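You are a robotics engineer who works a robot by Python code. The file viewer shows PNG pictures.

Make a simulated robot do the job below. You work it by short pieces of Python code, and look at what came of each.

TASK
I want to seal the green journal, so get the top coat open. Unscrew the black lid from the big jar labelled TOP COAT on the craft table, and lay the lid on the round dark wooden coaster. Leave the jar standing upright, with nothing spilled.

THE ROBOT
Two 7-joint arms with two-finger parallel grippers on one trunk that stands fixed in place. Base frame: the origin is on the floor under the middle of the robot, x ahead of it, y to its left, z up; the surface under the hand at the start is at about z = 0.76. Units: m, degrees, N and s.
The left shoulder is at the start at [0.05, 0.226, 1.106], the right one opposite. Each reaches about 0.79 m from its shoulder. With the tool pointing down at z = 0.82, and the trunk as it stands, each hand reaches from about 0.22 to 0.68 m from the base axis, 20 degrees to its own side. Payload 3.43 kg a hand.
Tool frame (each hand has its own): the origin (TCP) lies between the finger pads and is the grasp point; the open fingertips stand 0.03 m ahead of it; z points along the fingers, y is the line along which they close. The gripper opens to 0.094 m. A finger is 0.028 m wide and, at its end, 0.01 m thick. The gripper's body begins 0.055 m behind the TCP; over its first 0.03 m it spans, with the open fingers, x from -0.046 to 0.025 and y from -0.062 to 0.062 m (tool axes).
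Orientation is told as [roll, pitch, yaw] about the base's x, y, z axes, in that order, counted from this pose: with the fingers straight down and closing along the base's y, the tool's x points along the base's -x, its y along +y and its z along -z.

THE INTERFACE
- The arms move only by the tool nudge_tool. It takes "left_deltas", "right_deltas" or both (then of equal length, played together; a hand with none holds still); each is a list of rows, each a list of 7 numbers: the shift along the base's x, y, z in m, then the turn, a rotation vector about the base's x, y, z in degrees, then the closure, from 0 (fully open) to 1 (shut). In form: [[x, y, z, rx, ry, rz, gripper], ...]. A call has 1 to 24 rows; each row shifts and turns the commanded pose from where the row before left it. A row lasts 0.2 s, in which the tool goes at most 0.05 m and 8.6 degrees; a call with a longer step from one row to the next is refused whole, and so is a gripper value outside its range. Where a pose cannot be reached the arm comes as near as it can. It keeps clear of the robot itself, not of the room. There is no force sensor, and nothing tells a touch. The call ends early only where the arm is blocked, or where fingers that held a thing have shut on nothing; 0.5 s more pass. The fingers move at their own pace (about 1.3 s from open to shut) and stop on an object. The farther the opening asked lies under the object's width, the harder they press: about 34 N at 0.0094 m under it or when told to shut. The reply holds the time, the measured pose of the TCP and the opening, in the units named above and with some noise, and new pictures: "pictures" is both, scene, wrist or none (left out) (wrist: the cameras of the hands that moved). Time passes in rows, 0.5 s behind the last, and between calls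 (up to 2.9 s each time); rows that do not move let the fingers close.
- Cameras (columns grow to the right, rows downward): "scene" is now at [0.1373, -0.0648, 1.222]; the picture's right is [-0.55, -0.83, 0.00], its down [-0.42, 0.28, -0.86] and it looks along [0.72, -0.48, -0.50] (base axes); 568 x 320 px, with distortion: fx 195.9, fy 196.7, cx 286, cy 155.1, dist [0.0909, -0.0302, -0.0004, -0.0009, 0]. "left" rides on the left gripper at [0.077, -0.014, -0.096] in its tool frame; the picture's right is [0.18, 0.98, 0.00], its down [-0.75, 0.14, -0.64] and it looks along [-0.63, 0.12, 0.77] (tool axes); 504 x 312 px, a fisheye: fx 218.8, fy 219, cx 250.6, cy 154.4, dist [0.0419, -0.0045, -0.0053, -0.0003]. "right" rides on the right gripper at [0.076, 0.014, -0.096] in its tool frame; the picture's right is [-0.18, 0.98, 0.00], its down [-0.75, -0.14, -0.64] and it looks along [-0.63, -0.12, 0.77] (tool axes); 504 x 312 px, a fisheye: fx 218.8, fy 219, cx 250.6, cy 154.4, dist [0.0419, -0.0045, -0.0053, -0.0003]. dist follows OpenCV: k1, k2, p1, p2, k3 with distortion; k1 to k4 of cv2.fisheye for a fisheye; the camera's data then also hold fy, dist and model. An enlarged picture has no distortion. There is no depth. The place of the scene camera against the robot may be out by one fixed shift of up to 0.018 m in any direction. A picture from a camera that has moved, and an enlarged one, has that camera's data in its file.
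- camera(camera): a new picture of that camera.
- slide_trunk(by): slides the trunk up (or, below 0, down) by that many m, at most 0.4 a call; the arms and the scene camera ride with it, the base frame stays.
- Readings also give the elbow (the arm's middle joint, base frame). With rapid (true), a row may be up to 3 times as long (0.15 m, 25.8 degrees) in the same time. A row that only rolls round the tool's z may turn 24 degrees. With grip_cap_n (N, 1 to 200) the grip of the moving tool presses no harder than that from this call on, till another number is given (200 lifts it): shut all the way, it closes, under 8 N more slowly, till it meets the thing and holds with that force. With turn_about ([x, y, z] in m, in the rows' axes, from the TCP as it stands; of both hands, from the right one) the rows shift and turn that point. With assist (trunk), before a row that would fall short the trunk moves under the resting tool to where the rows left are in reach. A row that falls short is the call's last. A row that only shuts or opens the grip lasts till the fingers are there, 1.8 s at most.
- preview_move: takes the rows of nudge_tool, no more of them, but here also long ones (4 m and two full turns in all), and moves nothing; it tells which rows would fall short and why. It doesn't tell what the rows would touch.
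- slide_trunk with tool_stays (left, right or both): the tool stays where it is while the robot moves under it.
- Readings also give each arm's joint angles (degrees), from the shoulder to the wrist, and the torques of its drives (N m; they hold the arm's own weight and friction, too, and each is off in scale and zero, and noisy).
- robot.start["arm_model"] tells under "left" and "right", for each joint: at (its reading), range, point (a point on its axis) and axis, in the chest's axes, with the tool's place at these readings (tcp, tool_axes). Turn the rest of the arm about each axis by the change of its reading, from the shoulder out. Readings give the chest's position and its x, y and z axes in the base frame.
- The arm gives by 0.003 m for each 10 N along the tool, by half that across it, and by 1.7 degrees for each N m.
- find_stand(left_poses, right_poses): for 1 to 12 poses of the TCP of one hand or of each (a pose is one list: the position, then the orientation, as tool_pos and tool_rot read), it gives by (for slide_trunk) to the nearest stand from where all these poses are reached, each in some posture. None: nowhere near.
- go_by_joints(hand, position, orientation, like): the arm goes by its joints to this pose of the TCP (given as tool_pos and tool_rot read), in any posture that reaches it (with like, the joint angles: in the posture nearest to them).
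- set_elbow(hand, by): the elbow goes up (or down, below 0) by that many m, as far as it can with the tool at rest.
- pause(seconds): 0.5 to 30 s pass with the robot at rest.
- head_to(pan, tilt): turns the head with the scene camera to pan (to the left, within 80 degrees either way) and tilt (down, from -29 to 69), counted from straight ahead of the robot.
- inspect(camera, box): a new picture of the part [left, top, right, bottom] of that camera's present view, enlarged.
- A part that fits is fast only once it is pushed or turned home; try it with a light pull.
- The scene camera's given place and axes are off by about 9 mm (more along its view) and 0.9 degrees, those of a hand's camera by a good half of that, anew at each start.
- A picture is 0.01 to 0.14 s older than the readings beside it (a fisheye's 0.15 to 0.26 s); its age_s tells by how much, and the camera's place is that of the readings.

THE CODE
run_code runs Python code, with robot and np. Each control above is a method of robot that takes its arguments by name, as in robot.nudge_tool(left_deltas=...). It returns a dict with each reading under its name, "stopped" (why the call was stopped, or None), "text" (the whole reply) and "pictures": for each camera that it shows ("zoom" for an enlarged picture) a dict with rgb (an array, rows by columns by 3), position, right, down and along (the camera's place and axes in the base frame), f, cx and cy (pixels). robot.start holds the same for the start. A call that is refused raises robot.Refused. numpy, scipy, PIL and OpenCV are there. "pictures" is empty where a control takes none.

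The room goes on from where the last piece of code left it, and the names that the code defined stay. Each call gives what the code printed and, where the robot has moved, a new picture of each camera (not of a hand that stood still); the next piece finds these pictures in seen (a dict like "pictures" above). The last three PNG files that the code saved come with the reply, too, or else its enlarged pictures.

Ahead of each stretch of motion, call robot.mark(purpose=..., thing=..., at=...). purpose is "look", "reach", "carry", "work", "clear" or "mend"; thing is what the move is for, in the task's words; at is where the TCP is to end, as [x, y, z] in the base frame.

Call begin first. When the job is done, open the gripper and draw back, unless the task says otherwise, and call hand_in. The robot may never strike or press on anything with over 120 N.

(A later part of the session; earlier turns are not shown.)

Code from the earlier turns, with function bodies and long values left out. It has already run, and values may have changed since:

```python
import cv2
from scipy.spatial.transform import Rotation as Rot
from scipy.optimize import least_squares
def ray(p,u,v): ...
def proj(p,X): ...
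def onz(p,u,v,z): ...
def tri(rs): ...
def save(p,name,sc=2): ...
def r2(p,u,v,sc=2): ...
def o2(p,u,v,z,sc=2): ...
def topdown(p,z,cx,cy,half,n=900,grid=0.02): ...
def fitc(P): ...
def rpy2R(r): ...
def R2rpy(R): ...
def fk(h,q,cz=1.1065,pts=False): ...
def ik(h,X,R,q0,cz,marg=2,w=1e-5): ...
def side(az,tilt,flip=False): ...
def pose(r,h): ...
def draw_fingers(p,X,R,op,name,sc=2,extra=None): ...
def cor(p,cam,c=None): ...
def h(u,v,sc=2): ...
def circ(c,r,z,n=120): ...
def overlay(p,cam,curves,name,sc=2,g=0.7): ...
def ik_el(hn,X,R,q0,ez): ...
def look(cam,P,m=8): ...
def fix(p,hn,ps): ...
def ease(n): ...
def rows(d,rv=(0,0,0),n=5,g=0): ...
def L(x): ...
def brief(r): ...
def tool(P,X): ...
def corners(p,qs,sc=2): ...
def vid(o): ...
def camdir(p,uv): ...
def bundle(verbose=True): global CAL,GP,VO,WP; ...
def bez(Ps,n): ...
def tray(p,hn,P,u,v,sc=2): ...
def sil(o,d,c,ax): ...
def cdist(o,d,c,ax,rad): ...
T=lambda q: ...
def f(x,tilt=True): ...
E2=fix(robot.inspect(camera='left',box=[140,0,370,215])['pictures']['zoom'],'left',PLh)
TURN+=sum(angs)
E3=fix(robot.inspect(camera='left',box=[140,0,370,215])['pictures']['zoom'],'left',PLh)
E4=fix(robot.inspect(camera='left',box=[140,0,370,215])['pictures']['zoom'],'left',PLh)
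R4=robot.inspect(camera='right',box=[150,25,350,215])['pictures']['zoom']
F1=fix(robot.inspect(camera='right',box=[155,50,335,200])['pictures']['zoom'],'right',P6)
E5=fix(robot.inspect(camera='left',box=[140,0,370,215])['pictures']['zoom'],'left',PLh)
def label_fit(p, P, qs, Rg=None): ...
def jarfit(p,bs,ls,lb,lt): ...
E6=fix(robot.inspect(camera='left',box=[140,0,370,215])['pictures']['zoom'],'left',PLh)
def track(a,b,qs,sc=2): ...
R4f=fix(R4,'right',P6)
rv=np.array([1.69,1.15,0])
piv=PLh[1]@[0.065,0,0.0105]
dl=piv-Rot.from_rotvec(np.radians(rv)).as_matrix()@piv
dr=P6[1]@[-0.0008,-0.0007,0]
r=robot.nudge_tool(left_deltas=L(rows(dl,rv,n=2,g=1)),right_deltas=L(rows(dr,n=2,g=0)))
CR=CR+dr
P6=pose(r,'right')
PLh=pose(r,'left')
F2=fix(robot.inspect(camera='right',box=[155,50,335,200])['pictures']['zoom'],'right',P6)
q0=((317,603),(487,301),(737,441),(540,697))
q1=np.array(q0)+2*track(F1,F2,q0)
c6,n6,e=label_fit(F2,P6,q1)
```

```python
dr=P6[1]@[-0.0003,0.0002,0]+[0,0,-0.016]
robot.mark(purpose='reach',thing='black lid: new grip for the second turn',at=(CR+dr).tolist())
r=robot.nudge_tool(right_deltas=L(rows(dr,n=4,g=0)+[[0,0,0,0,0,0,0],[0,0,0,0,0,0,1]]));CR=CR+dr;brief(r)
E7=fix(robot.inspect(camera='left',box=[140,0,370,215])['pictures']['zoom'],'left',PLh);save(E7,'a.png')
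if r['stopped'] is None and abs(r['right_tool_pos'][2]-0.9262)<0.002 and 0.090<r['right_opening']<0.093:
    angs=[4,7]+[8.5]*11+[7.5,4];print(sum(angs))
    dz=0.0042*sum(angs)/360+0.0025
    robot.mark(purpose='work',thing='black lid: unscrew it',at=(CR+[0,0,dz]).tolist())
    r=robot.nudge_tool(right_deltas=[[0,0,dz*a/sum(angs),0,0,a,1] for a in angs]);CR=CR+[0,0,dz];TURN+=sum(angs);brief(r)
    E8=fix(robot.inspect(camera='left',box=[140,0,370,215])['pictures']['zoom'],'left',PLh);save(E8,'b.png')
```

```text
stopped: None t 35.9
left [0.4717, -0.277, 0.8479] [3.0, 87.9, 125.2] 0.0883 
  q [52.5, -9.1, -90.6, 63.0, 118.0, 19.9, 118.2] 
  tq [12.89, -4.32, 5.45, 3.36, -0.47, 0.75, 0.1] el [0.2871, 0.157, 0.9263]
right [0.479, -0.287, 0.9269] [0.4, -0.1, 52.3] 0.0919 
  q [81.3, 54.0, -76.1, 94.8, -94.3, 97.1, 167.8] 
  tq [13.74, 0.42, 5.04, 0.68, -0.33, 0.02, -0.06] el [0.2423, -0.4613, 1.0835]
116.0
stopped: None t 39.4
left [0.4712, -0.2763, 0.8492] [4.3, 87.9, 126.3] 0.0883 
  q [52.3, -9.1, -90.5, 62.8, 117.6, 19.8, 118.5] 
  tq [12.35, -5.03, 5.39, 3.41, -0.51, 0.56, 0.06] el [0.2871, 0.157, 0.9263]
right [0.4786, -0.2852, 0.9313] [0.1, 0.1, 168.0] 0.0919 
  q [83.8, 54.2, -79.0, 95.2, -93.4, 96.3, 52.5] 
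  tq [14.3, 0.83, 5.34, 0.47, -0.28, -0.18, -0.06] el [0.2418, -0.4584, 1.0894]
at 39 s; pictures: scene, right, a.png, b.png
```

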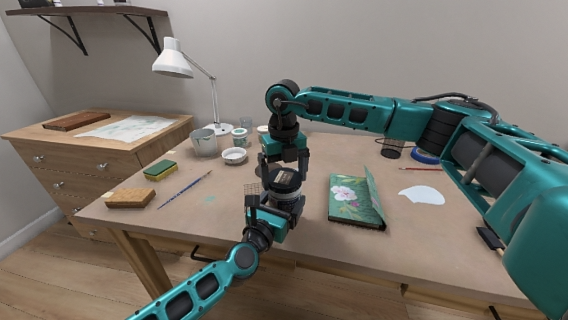

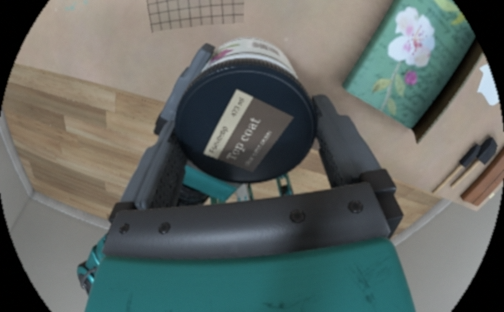

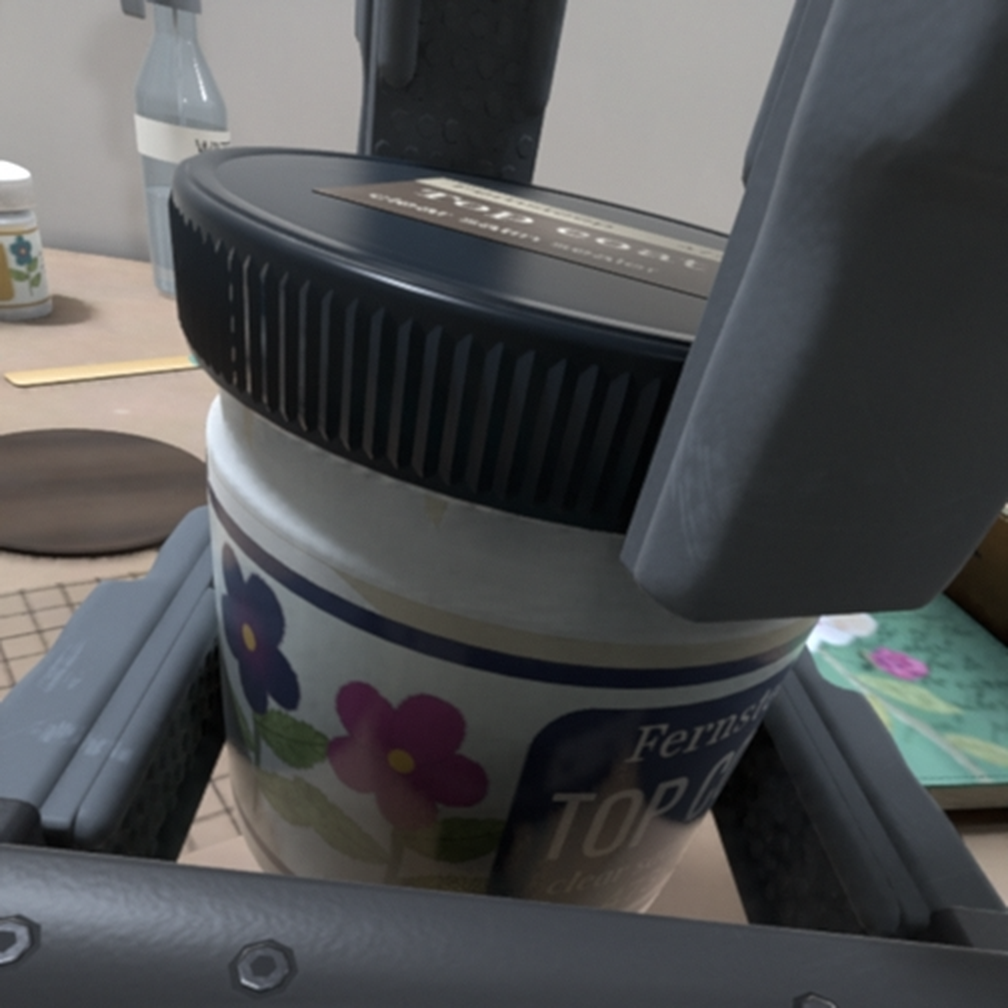

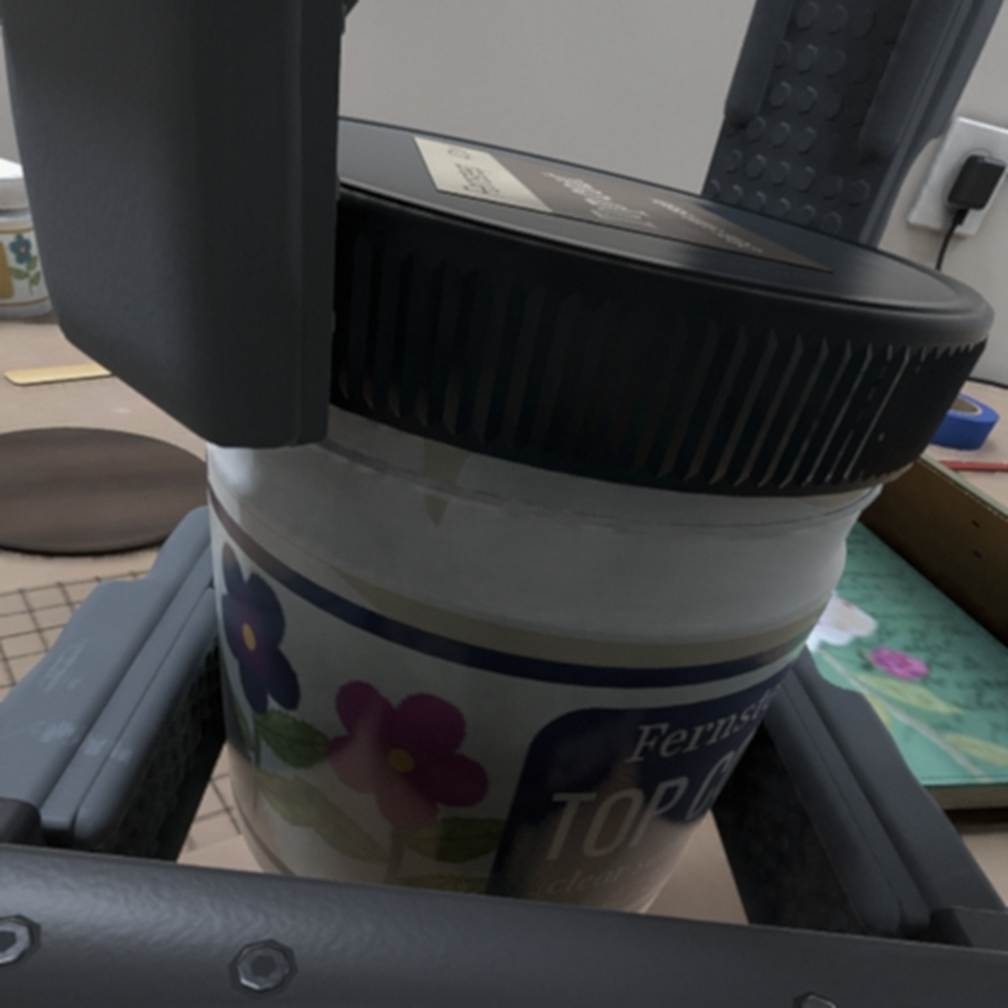

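```python
P7=pose(r,'right');PLh0=PLh
def lidh(p,qs):
    rs=[tray(p,'left',PLh0,*q) for q in qs]; ax=np.array([1,0,-0.0356]);ax/=np.linalg.norm(ax)
    hs=np.linspace(-0.008,0.012,201); e=[sum(cdist(*q,np.array([0.0498,0,0.0111])+ax*k,ax,0.0455)**2 for q in rs) for k in hs]; return hs[np.argmin(e)],np.sqrt(min(e))
print(lidh(E7,[(350,460),(500,512)]),lidh(E8,[(350,412),(500,460),(700,493),(800,495)]))
CO=np.array([0.7245,-0.3725]);TH=42
RT=side(-12,90-TH);corner=np.array([-0.014,0,0.03])
ctr=np.array([0.4786,-0.2862])
XT=np.r_[ctr,0.897]-RT@corner; XC=np.r_[CO,0.762]-RT@corner
rvT=np.degrees(Rot.from_matrix(RT@rpy2R([0,0,168.1]).T).as_rotvec());print(XT,XC,rvT)
pv=robot.preview_move(right_deltas=L([[0,0,0.015,0,0,0,0],[*(XT-P7[0]),*rvT,0],[0,0,-0.015,0,0,0,0],[0,0,0.03,0,0,0,1],[*(XC-XT)[:2],-0.12,0,0,0,1],[0,0,(XC-XT)[2]+0.09,0,0,0,1]]));print(pv['text'])
print(robot.preview_move(right_deltas=L([[0,0,0.03,0,0,0,1],[*(CO-ctr),-0.17,0,0,0,1]]))['text'])
```

```text
(np.float64(-9.99999999999994e-05), np.float64(0.00016185401614937395)) (np.float64(0.0043), np.float64(0.0005145330510563195))
[ 0.4691 -0.2842  0.9287] [ 0.715  -0.3705  0.7937] [ -8.6964 -41.0898  -0.0955]
every row is in reach
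right hand would fall short: row 2 (row 2: the arm is stretched; short by 0.115 m and 0.0 degrees; no clear posture reaches the last pose from here; with assist the robot looks for a place from which the rows are in reach)
at 39 s; pictures: scene
```

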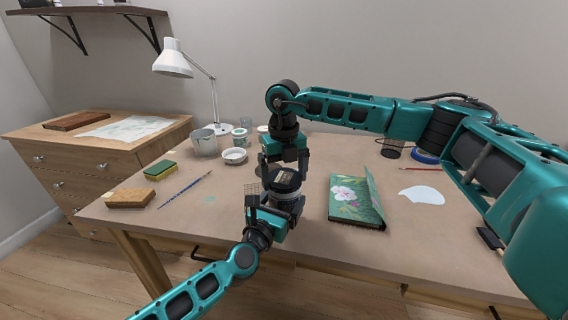

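```python
def torows(Xs,Rs,g):
    return [[*(Xs[i+1]-Xs[i]),*np.degrees(Rot.from_matrix(Rs[i+1]@Rs[i].T).as_rotvec()),g] for i in range(len(Xs)-1)]
def ss(t): t=np.clip(t,0,1); return t*t*(3-2*t)
Ra=rpy2R([0,0,168.1]); X0=np.r_[ctr,0.9277]; k0=X0+Ra@corner; k1=np.r_[ctr,0.9140]
Xs=[];Rs=[]
for i in range(12):
    a=ss(i/5); b=ss((i-2)/9)
    Rr=Rot.from_rotvec(np.radians(rvT)*b).as_matrix()@Ra
    k=k0+(k1-k0)*[b,b,a]; Xs.append(k-Rr@corner);Rs.append(Rr)
rw=rows([0,0,-0.003],n=2,g=1)+[[0,0,0,0,0,0,0]]+torows(Xs,Rs,0)
print(robot.preview_move(right_deltas=L(rw))['text'])
robot.mark(purpose='reach',thing='black lid: leaning grip to reach the coaster',at=XT.tolist())
r=robot.nudge_tool(right_deltas=L(rw));CR=Xs[-1];brief(r);print(CR)
```

```text
every row is in reach
stopped: None t 42.5
left [0.4708, -0.2764, 0.8494] [1.9, 87.9, 123.7] 0.0883 
  q [52.3, -9.1, -90.5, 62.9, 117.5, 19.9, 118.5] 
  tq [12.56, -4.47, 5.52, 2.75, -0.29, 0.83, 0.08] el [0.2871, 0.157, 0.9263]
right [0.4691, -0.2846, 0.9459] [-0.2, 42.0, 167.7] 0.0941 
  q [77.5, 68.4, -80.4, 128.2, -135.3, 78.6, 75.4] 
  tq [10.16, 1.45, 4.67, 0.67, -0.89, -0.03, -0.04] el [0.1783, -0.5007, 1.0811]
[ 0.4691 -0.2842  0.9457]
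at 42 s; pictures: scene, right
```

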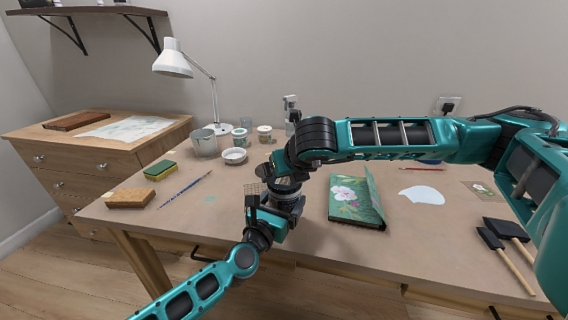

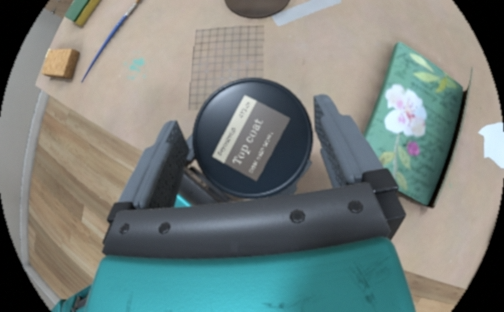

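```python
P8=pose(r,'right')
G8=fix(robot.inspect(camera='right',box=[155,70,335,220])['pictures']['zoom'],'right',P8);overlay(G8,'right',[],'a.png')
E9=fix(robot.inspect(camera='left',box=[140,0,370,215])['pictures']['zoom'],'left',PLh0);overlay(E9,'left',[],'b.png')
```

```text
at 42 s; pictures: a.png, b.png
```

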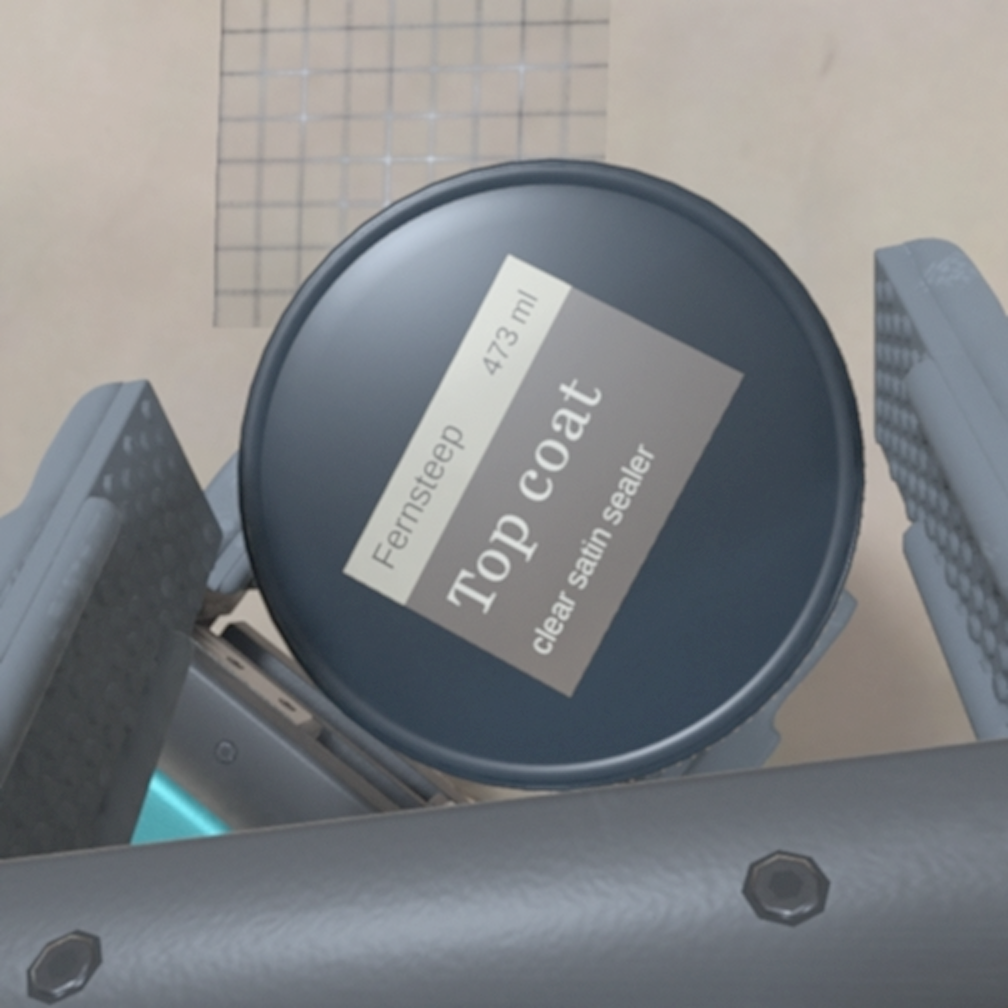

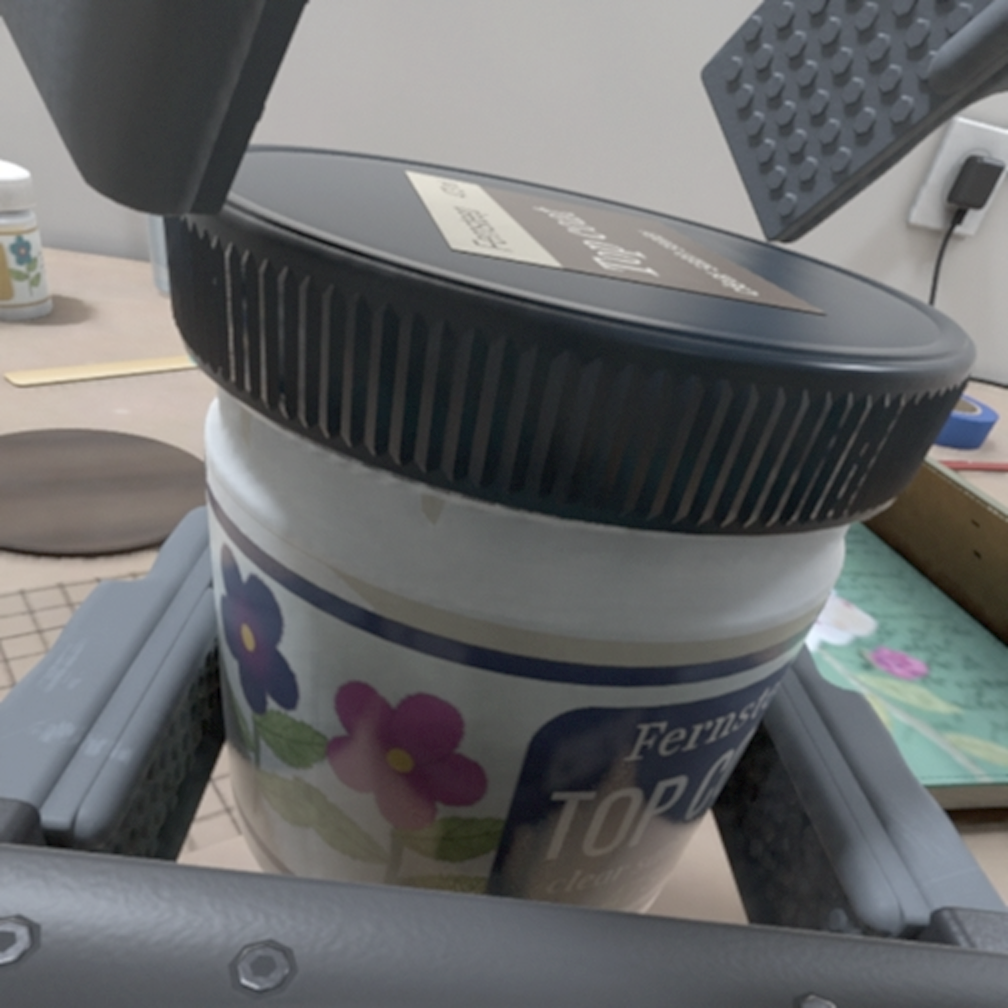

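```python
q8=((343,571),(510,253),(745,374),(571,697))
c8,n8,e=label_fit(G8,P8,q8);print(c8,n8,e,P8[1]@n8)
off=P8[1]@(c8-corner);print('lid top centre from corner (world)',off)
print(lidh(E9,[(350,457),(500,505),(700,533),(800,532)]))
```

```text
[-0.0132  0.0003  0.0324] [ 0.6493  0.0045 -0.7605] 5.7876575091160565e-05 [-0.0272 -0.0014  0.9996]
lid top centre from corner (world) [ 0.0021 -0.0007 -0.0013]
(np.float64(0.0005999999999999998), np.float64(0.000606757875365113))
at 42 s; pictures: none, as the robot has not moved
```

```python
d=np.array([0.0023,-0.0007,-0.015])
robot.mark(purpose='reach',thing='black lid: leaning grip to reach the coaster',at=(CR+d).tolist())
r=robot.nudge_tool(right_deltas=L(rows(d,n=4,g=0)+[[0,0,0,0,0,0,0],[0,0,0,0,0,0,1]]));CR=CR+d;brief(r)
E10=fix(robot.inspect(camera='left',box=[140,0,370,215])['pictures']['zoom'],'left',PLh0);overlay(E10,'left',[],'a.png')
if r['stopped'] is None and 0.088<r['right_opening']<0.093:
    robot.mark(purpose='carry',thing='black lid: lift it off the jar',at=(CR+[0,0,0.005]).tolist())
    r=robot.nudge_tool(right_deltas=L(rows([0,0,0.005],n=3,g=1)));CR=CR+[0,0,0.005];brief(r)
    E11=fix(robot.inspect(camera='left',box=[140,0,370,215])['pictures']['zoom'],'left',PLh0);overlay(E11,'left',[],'b.png')
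    P9=pose(r,'right');G9=fix(robot.inspect(camera='right',box=[155,50,335,220])['pictures']['zoom'],'right',P9);overlay(G9,'right',[],'c.png')
```

```text
stopped: None t 44.5
left [0.4707, -0.2762, 0.8494] [2.5, 87.9, 124.5] 0.0883 
  q [52.2, -9.0, -90.4, 62.9, 117.3, 19.9, 118.6] 
  tq [12.77, -4.89, 5.76, 3.01, -0.29, 0.84, 0.06] el [0.2871, 0.157, 0.9263]
right [0.4705, -0.2855, 0.9291] [0.0, 42.0, 167.7] 0.0916 
  q [75.6, 68.1, -81.3, 127.3, -137.6, 77.1, 76.1] 
  tq [10.18, 1.71, 4.78, 0.99, -0.69, -0.07, -0.05] el [0.1758, -0.4987, 1.0769]
stopped: None t 45.4
left [0.4707, -0.2764, 0.8495] [1.8, 88.0, 123.7] 0.0883 
  q [52.3, -9.1, -90.5, 62.9, 117.5, 19.9, 118.5] 
  tq [12.82, -4.73, 5.37, 2.58, -0.32, 0.8, 0.12] el [0.2871, 0.157, 0.9263]
right [0.4717, -0.286, 0.9352] [0.0, 41.9, 167.8] 0.0916 
  q [76.0, 68.1, -80.9, 127.4, -136.8, 77.5, 75.6] 
  tq [11.0, 1.78, 4.94, 0.9, -0.79, 0.04, -0.1] el [0.1778, -0.4983, 1.0763]
at 45 s; pictures: scene, right, a.png, b.png, c.png
```

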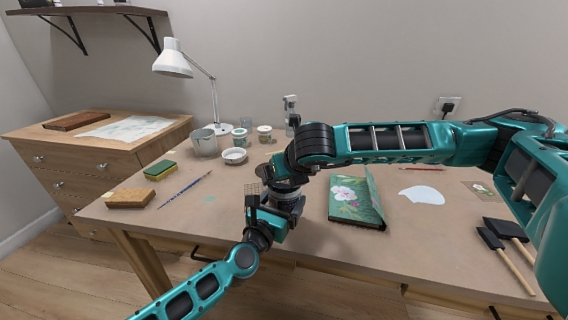

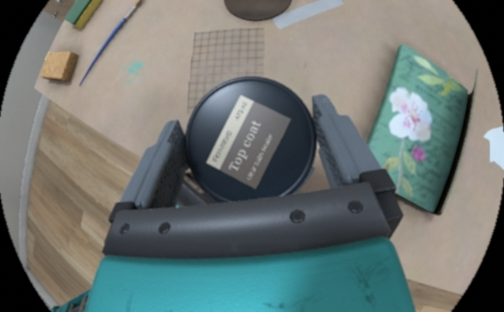

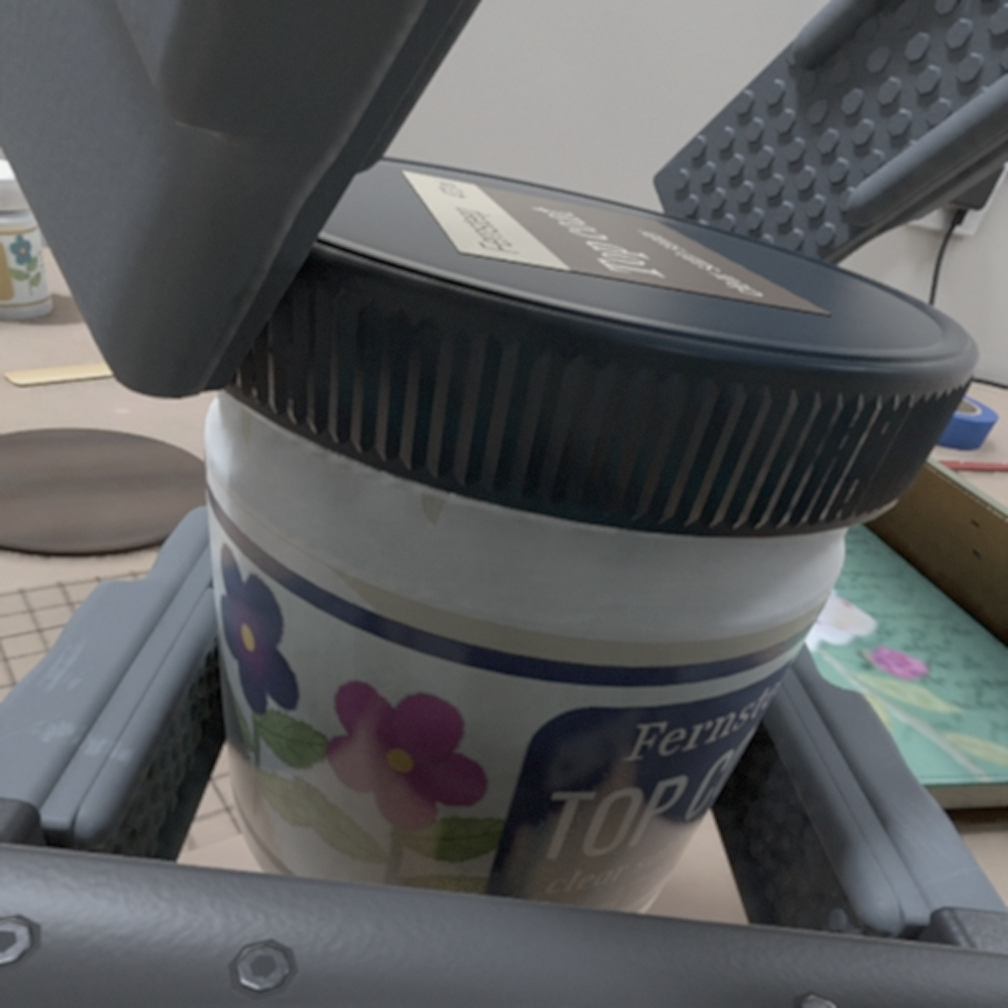

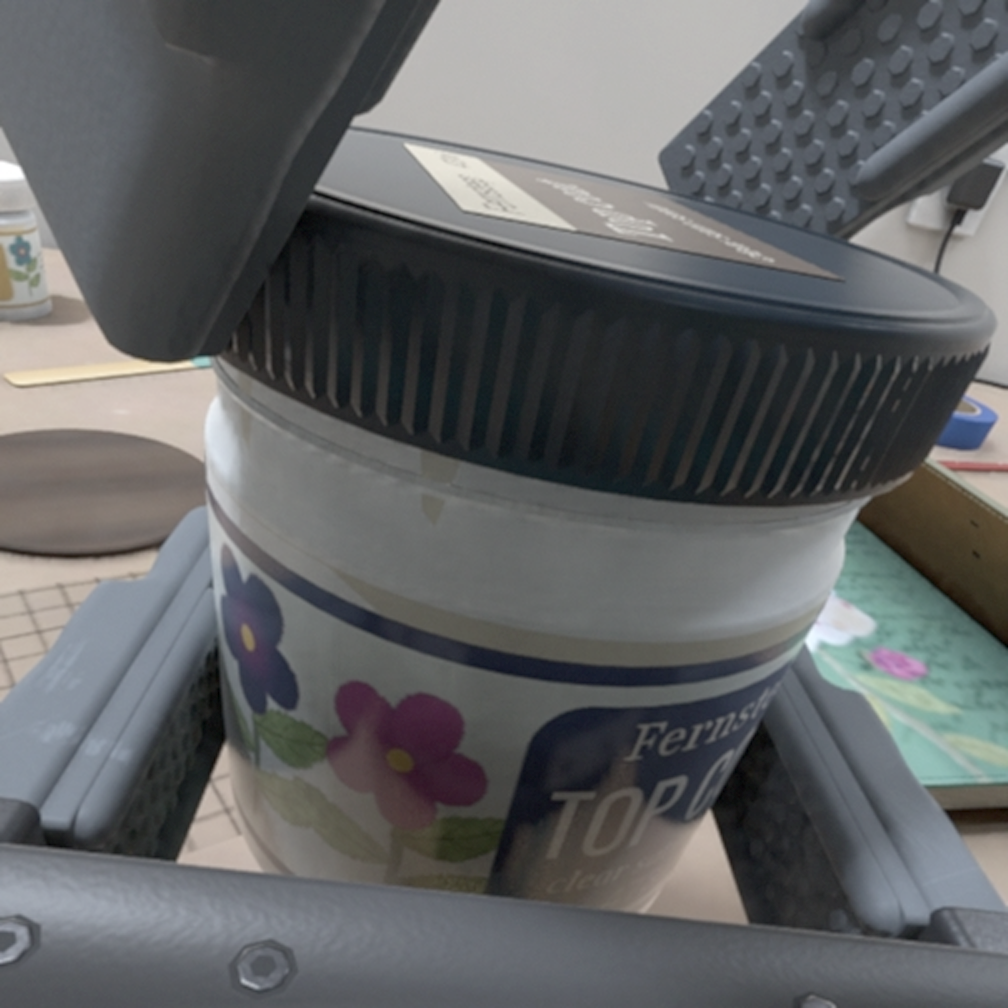

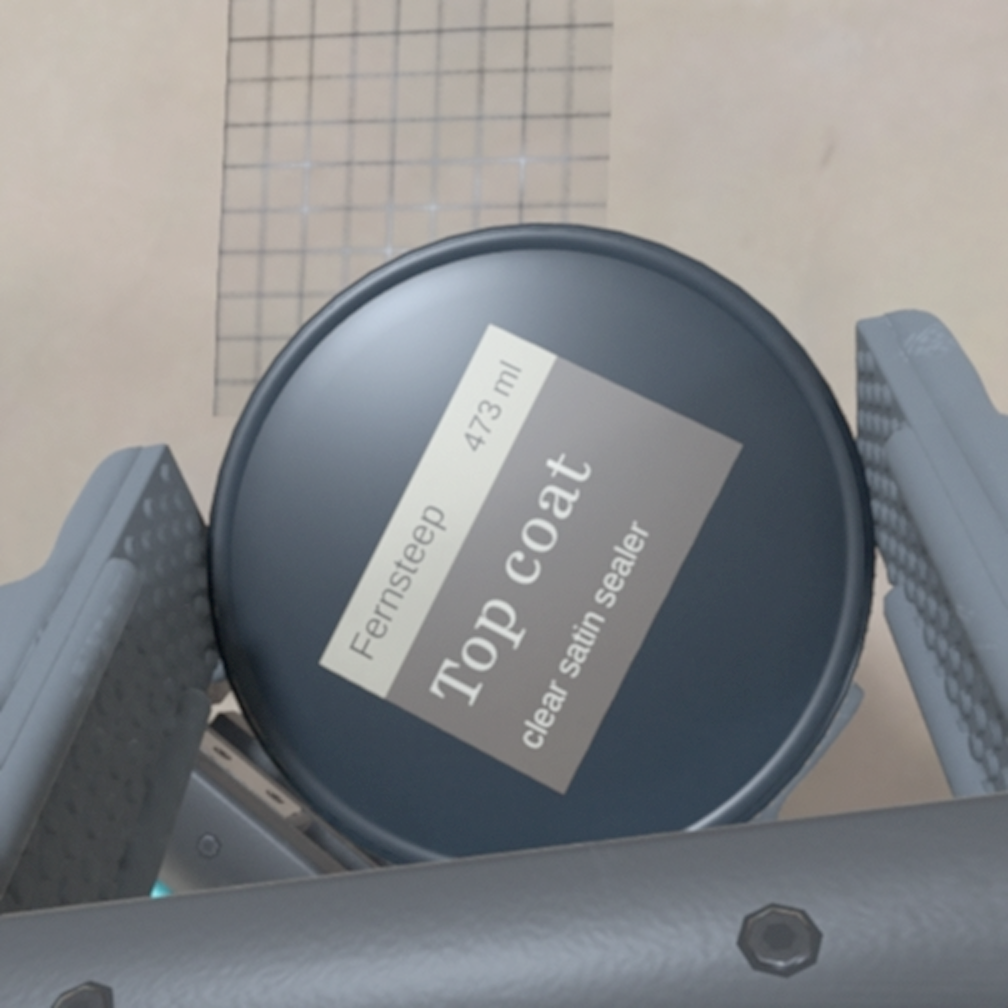

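```python
q9=((318,663),(490,323),(744,444),(564,795))
c9,n9,e=label_fit(G9,P9,q9);print(c9,P9[1]@n9,P9[1]@(c9-corner))
offc=RT@c9
E=np.r_[CO-offc[:2],0.760+0.016+0.025-offc[2]];print(E)
n=22;t=np.linspace(0,1,n+1)
hx=ss((t-0.14)/0.82)
z=CR[2]+0.028*ss(t/0.22)+(E[2]-CR[2]-0.028)*ss((t-0.5)/0.5)
path=np.c_[CR[0]+(E[0]-CR[0])*hx,CR[1]+(E[1]-CR[1])*hx,z]
DL=np.array([-0.005,0.045,-0.01]);lp=np.outer(ss((t-0.3)/0.55),DL)
print(np.c_[path,lp])
rr=[[*d,0,0,0,1] for d in np.diff(path,axis=0)];ll=[[*d,0,0,0,1] for d in np.diff(lp,axis=0)]
pv=robot.preview_move(right_deltas=L(rr),left_deltas=L(ll));print(pv['text'])
if 'every row' in pv['text']:
    robot.mark(purpose='carry',thing='black lid, onto the round dark wooden coaster',at=(E-[0,0,0.025]).tolist())
    r=robot.nudge_tool(right_deltas=L(rr),left_deltas=L(ll));CR=E;brief(r)
```

```text
[-0.0066 -0.0003  0.0192] [ 0.0029 -0.0035  1.    ] [-0.0016  0.0006  0.013 ]
[ 0.7167 -0.3711  0.8197]
[[ 0.4714 -0.2849  0.9357 -0.      0.     -0.    ]
 [ 0.4714 -0.2849  0.9388 -0.      0.     -0.    ]
 [ 0.4714 -0.2849  0.9461 -0.      0.     -0.    ]
 [ 0.4714 -0.2849  0.9546 -0.      0.     -0.    ]
 [ 0.4733 -0.2855  0.9614 -0.      0.     -0.    ]
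 [ 0.4792 -0.2876  0.9637 -0.      0.     -0.    ]
 [ 0.4886 -0.2909  0.9637 -0.      0.     -0.    ]
 [ 0.5011 -0.2953  0.9637 -0.      0.0001 -0.    ]
 [ 0.5162 -0.3006  0.9637 -0.0002  0.0017 -0.0004]
 [ 0.5333 -0.3066  0.9637 -0.0005  0.0046 -0.001 ]
 [ 0.552  -0.3132  0.9637 -0.001   0.0087 -0.0019]
 [ 0.5717 -0.3201  0.9637 -0.0015  0.0135 -0.003 ]
 [ 0.592  -0.3273  0.9603 -0.0021  0.0189 -0.0042]
 [ 0.6124 -0.3344  0.9511 -0.0027  0.0245 -0.0054]
 [ 0.6322 -0.3414  0.9374 -0.0033  0.0299 -0.0066]
 [ 0.6512 -0.3481  0.9204 -0.0039  0.035  -0.0078]
 [ 0.6686 -0.3542  0.9015 -0.0044  0.0393 -0.0087]
 [ 0.6842 -0.3597  0.8819 -0.0047  0.0426 -0.0095]
 [ 0.6972 -0.3643  0.8629 -0.005   0.0446 -0.0099]
 [ 0.7073 -0.3678  0.846  -0.005   0.045  -0.01  ]
 [ 0.714  -0.3701  0.8322 -0.005   0.045  -0.01  ]
 [ 0.7167 -0.3711  0.823  -0.005   0.045  -0.01  ]
 [ 0.7167 -0.3711  0.8197 -0.005   0.045  -0.01  ]]
every row is in reach
stopped: None t 50.3
left [0.467, -0.2313, 0.8391] [1.9, 87.9, 123.9] 0.0883 
  q [51.5, -0.2, -91.5, 72.7, 117.8, 21.4, 117.6] 
  tq [12.73, -3.54, 6.04, 2.69, -0.36, 0.78, 0.1] el [0.2879, 0.2053, 0.9177]
right [0.7165, -0.3709, 0.8178] [-0.2, 41.9, 167.7] 0.0916 
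  q [71.8, 31.7, -80.9, 40.5, -121.4, 39.9, 32.9] 
  tq [18.79, 2.11, 3.07, 1.18, -0.45, -0.37, -0.03] el [0.3061, -0.3702, 1.0245]
at 50 s; pictures: scene, right, left
```

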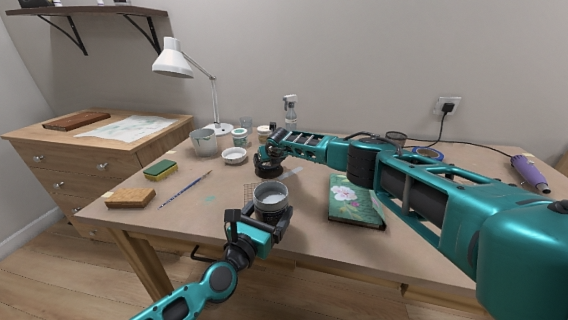

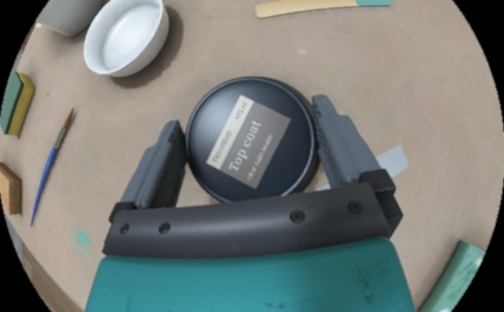

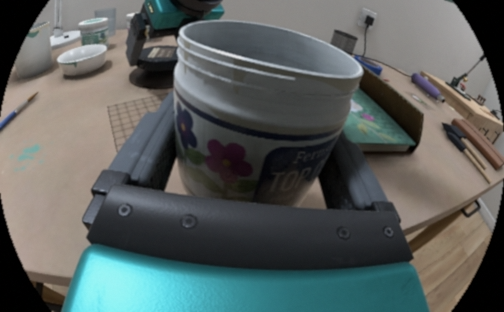

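```python
P10=pose(r,'right');PL10=pose(r,'left')
lc=P10[0]+P10[1]@c9;print(lc)
cv=[circ(lc,0.0455,lc[2]-0.0157),circ(CO,0.058,0.760),circ(CO,0.058,0.755)]
H1=robot.inspect(camera='scene',box=[245,145,295,190])['pictures']['zoom'];overlay(H1,'scene',cv,'a.png',g=0.6)
H2=fix(robot.inspect(camera='left',box=[120,30,195,100])['pictures']['zoom'],'left',PL10);overlay(H2,'left',cv,'b.png',g=0.6)
H3=fix(robot.inspect(camera='right',box=[155,50,335,220])['pictures']['zoom'],'right',P10);overlay(H3,'right',cv,'c.png')
```

```text
[ 0.7243 -0.3723  0.7991]
at 50 s; pictures: a.png, b.png, c.png
```

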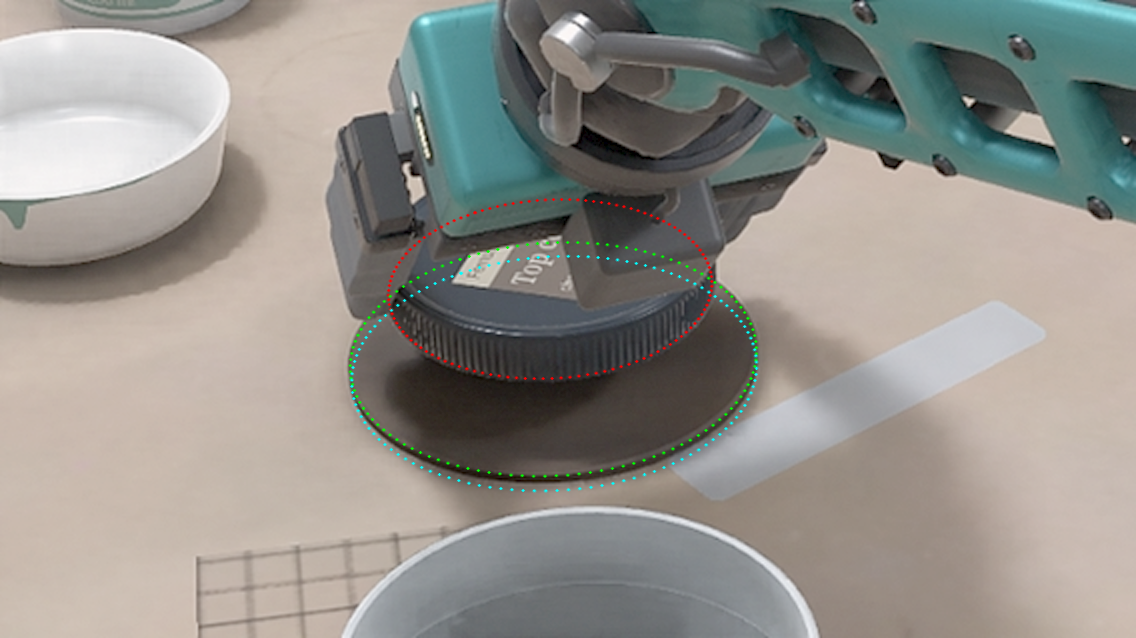

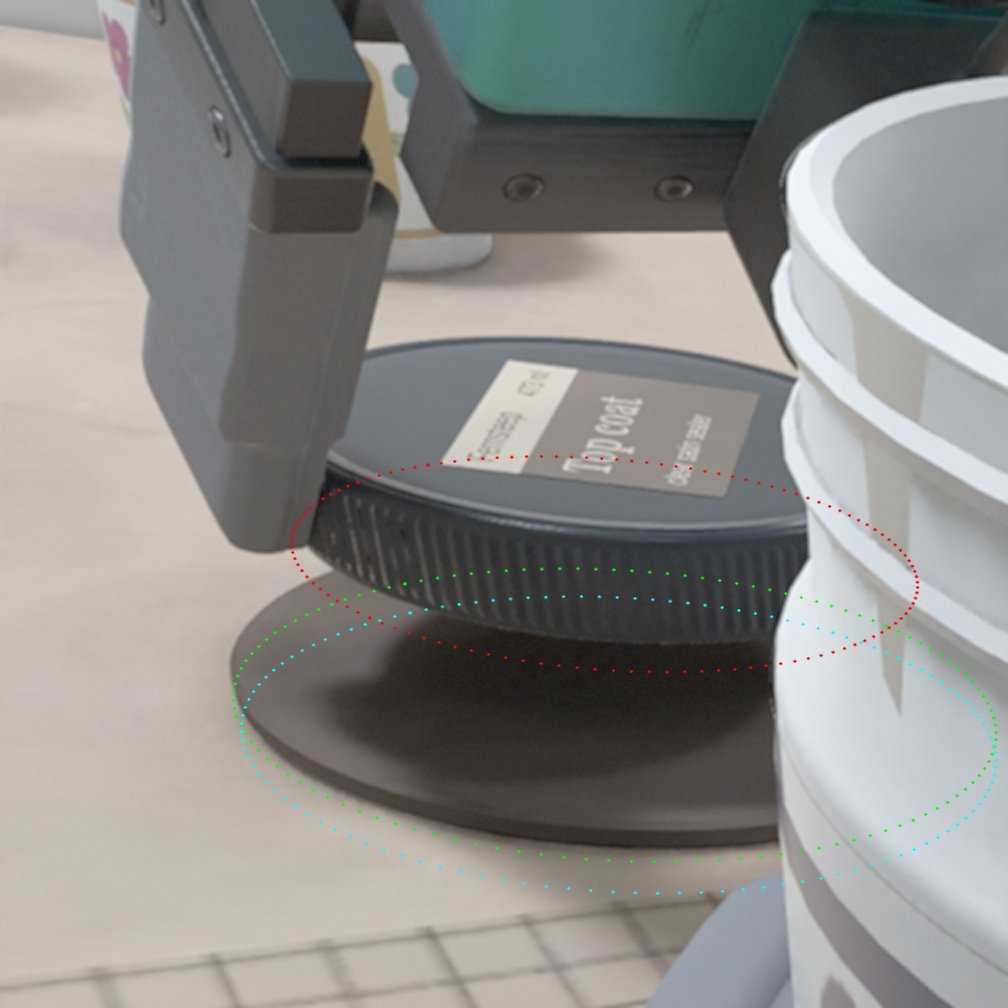

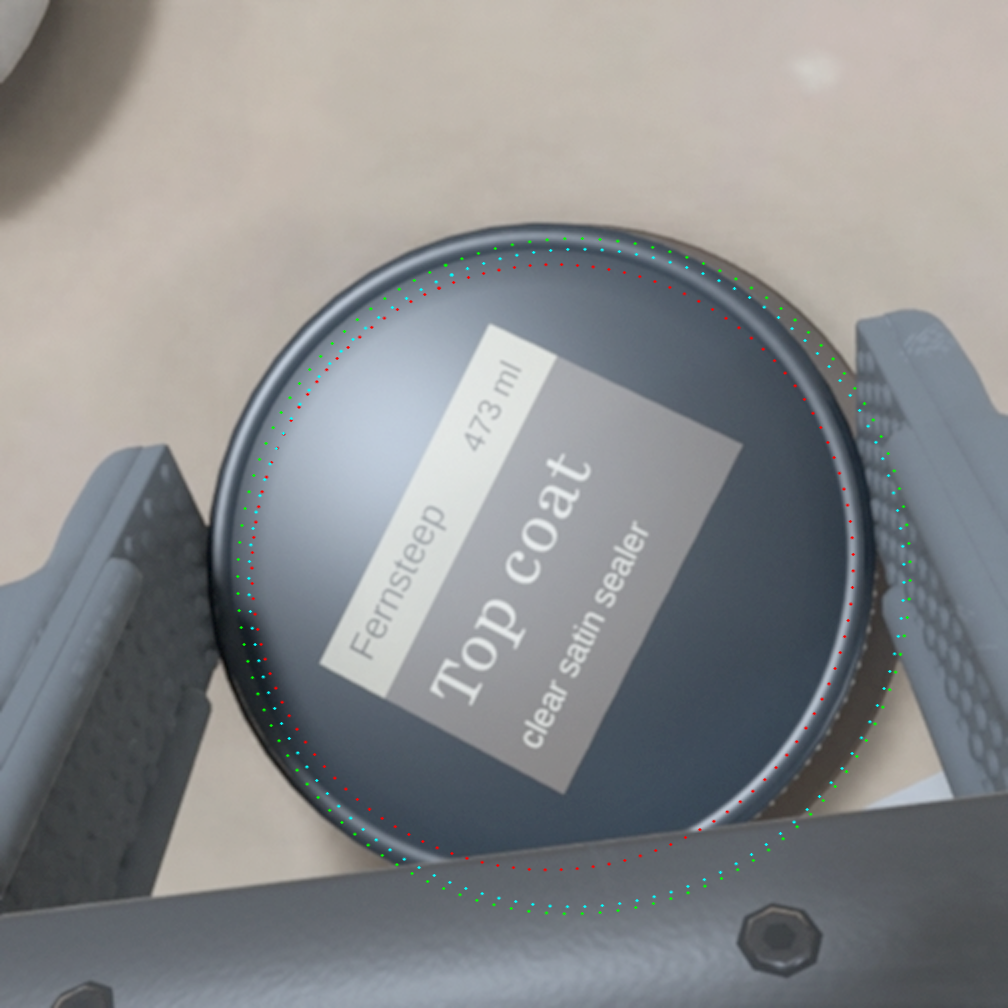

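```python
d=np.array([0.0015,-0.0003,-0.0245])
robot.mark(purpose='carry',thing='black lid, onto the round dark wooden coaster',at=(CR+d).tolist())
r=robot.nudge_tool(right_deltas=L(rows(d,n=6,g=1)));CR=CR+d;brief(r)
H4=fix(robot.inspect(camera='left',box=[120,30,195,100])['pictures']['zoom'],'left',PL10)
pe=[(231,660),(262,605),(252,718),(330,769),(450,806),(600,826),(750,828)]
cL=cor(H4,'left')
def ff(x): return [cdist(*r2(cL,*q),x,np.array([0,0,1.]),0.058) for q in pe]
ft=least_squares(ff,[0.726,-0.373,0.765],x_scale=0.001,diff_step=1e-4);print(ft.x,ft.fun)
overlay(H4,'left',[circ(ft.x,0.0455,ft.x[2]),circ(ft.x,0.058,ft.x[2])],'b.png',g=0.6)
H5=robot.inspect(camera='scene',box=[245,145,295,190])['pictures']['zoom'];overlay(H5,'scene',[circ(CO,0.0455,0.760),circ(CO,0.058,0.760)],'a.png',g=0.6)
```

```text
stopped: None t 51.7
left [0.4667, -0.2312, 0.8395] [1.2, 88.0, 123.3] 0.0883 
  q [51.5, -0.2, -91.5, 72.7, 117.8, 21.4, 117.7] 
  tq [12.21, -3.35, 5.88, 2.68, -0.45, 0.77, 0.12] el [0.286, 0.2036, 0.9168]
right [0.7187, -0.3709, 0.796] [0.0, 42.2, 167.7] 0.0916 
  q [69.8, 28.8, -80.5, 35.0, -120.3, 36.4, 30.5] 
  tq [16.11, 1.02, 2.25, 0.37, -0.17, -0.12, -0.13] el [0.3094, -0.3548, 1.0144]
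[ 0.7216 -0.3713  0.7663] [0.0004 0.0002 0.0002 0.0002 0.0001 0.0003 0.0001]
at 52 s; pictures: scene, right, b.png, a.png
```

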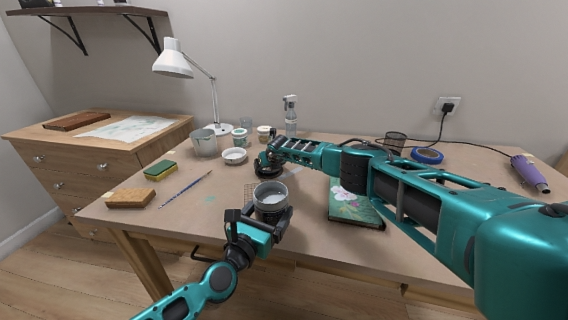

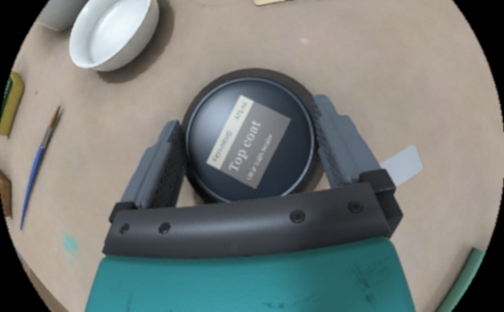

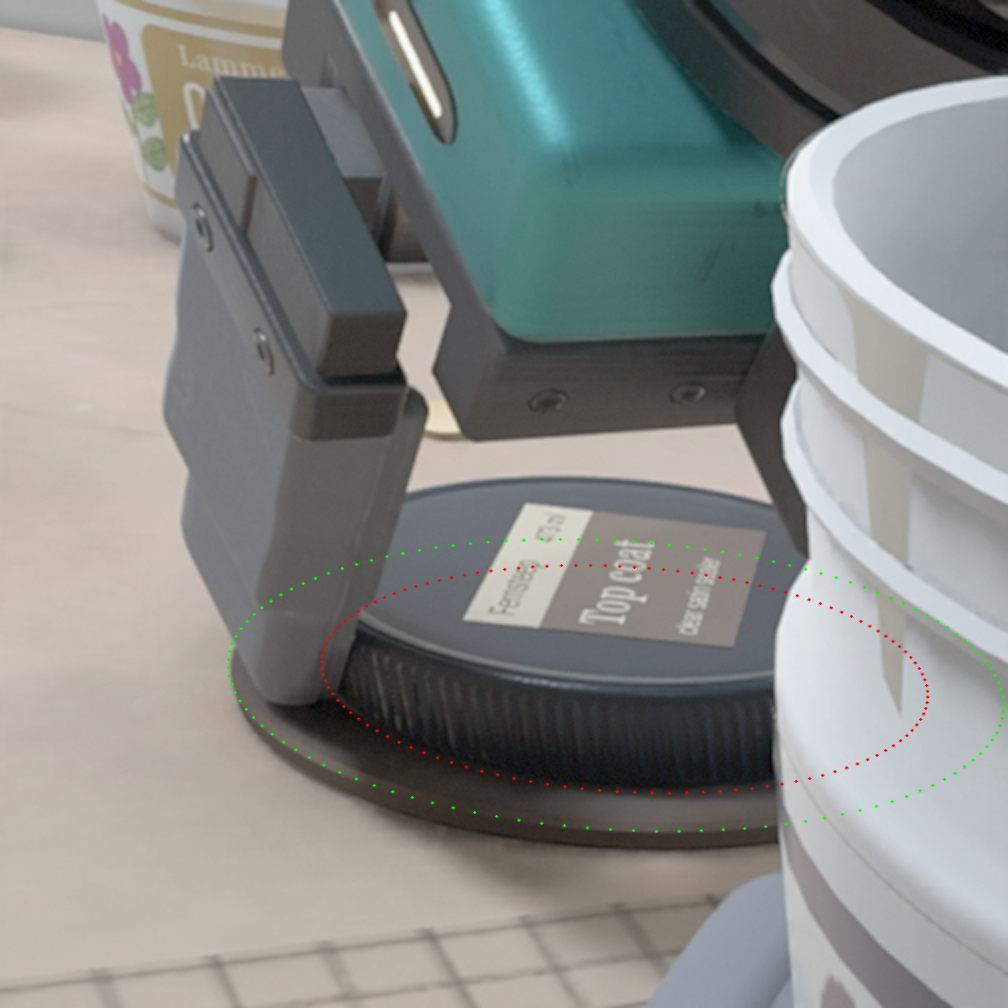

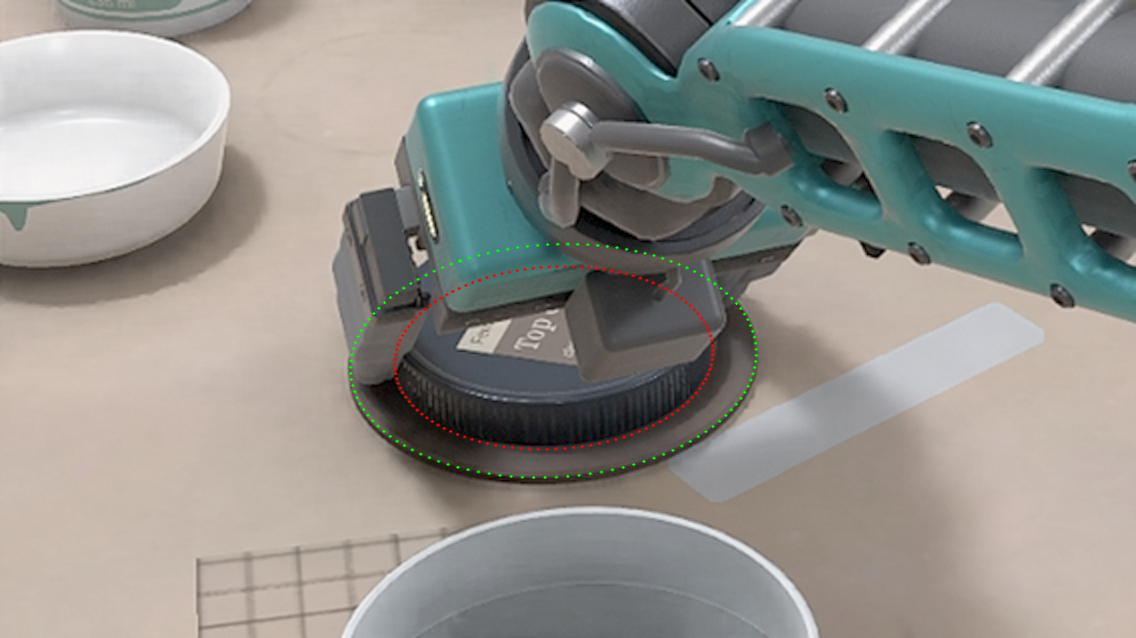

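```python
JH=np.array([0.4755,-0.2418]);E=np.r_[JH,0.940]
n=22;t=np.linspace(0,1,n+1)
hx=ss((t-0.14)/0.8)
z=CR[2]+(0.965-CR[2])*ss(t/0.62)+(E[2]-0.965)*ss((t-0.7)/0.3)
Xs=np.c_[CR[0]+(E[0]-CR[0])*hx,CR[1]+(E[1]-CR[1])*hx,z]
Rs=[Rot.from_rotvec(-np.radians(rvT)*b).as_matrix()@RT for b in ss((t-0.27)/0.65)]
rw=[[0,0,0,0,0,0,0]]+torows(Xs,Rs,0)
print(Xs[:8])
pv=robot.preview_move(right_deltas=L(rw));print(pv['text'])
if 'every row' in pv['text']:
    robot.mark(purpose='clear',thing='black lid on the coaster',at=CR.tolist())
    r=robot.nudge_tool(right_deltas=L(rw[:1]));print(r['right_opening'])
    robot.mark(purpose='reach',thing='open TOP COAT jar',at=[*JH,0.893])
    r=robot.nudge_tool(right_deltas=L(rw[1:]));CR=E;brief(r)
```

```text
[[ 0.7182 -0.3714  0.7952]
 [ 0.7182 -0.3714  0.7978]
 [ 0.7182 -0.3714  0.8051]
 [ 0.7182 -0.3714  0.8162]
 [ 0.7163 -0.3704  0.8304]
 [ 0.7102 -0.3671  0.8469]
 [ 0.7004 -0.3619  0.8648]
 [ 0.6874 -0.355   0.8834]]
every row is in reach
0.094
stopped: None t 57.1
left [0.467, -0.2313, 0.839] [2.1, 87.9, 124.1] 0.0883 
  q [51.5, -0.2, -91.5, 72.7, 117.8, 21.4, 117.6] 
  tq [12.42, -3.41, 5.97, 2.65, -0.37, 0.76, 0.1] el [0.286, 0.2036, 0.9168]
right [0.4764, -0.2422, 0.9385] [-0.2, 0.0, 167.9] 0.094 
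  q [85.3, 49.2, -79.4, 96.8, -92.2, 97.3, 59.2] 
  tq [14.9, -0.39, 5.16, 0.1, -0.11, 0.21, -0.02] el [0.262, -0.4427, 1.0906]
at 57 s; pictures: scene, right
```

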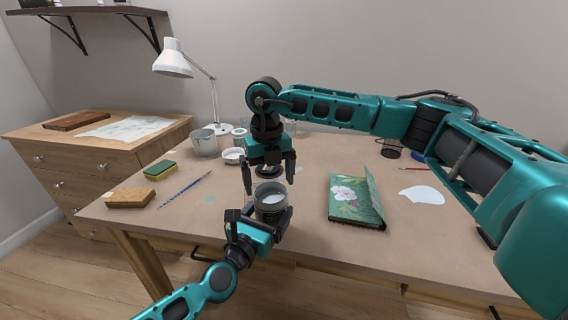

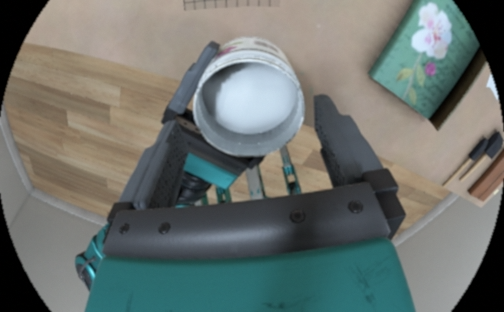

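```python
P11=pose(r,'right');PL11=pose(r,'left')
I1=fix(robot.inspect(camera='right',box=[155,30,335,200])['pictures']['zoom'],'right',P11);overlay(I1,'right',[circ(JH,0.0415,0.896)],'a.png',g=1)
I2=fix(robot.inspect(camera='left',box=[140,0,370,215])['pictures']['zoom'],'left',PL11);overlay(I2,'left',[],'b.png',g=0.9)
save(robot.inspect(camera='scene',box=[235,140,395,240])['pictures']['zoom'],'c.png')
```

```text
at 57 s; pictures: a.png, b.png, c.png
```

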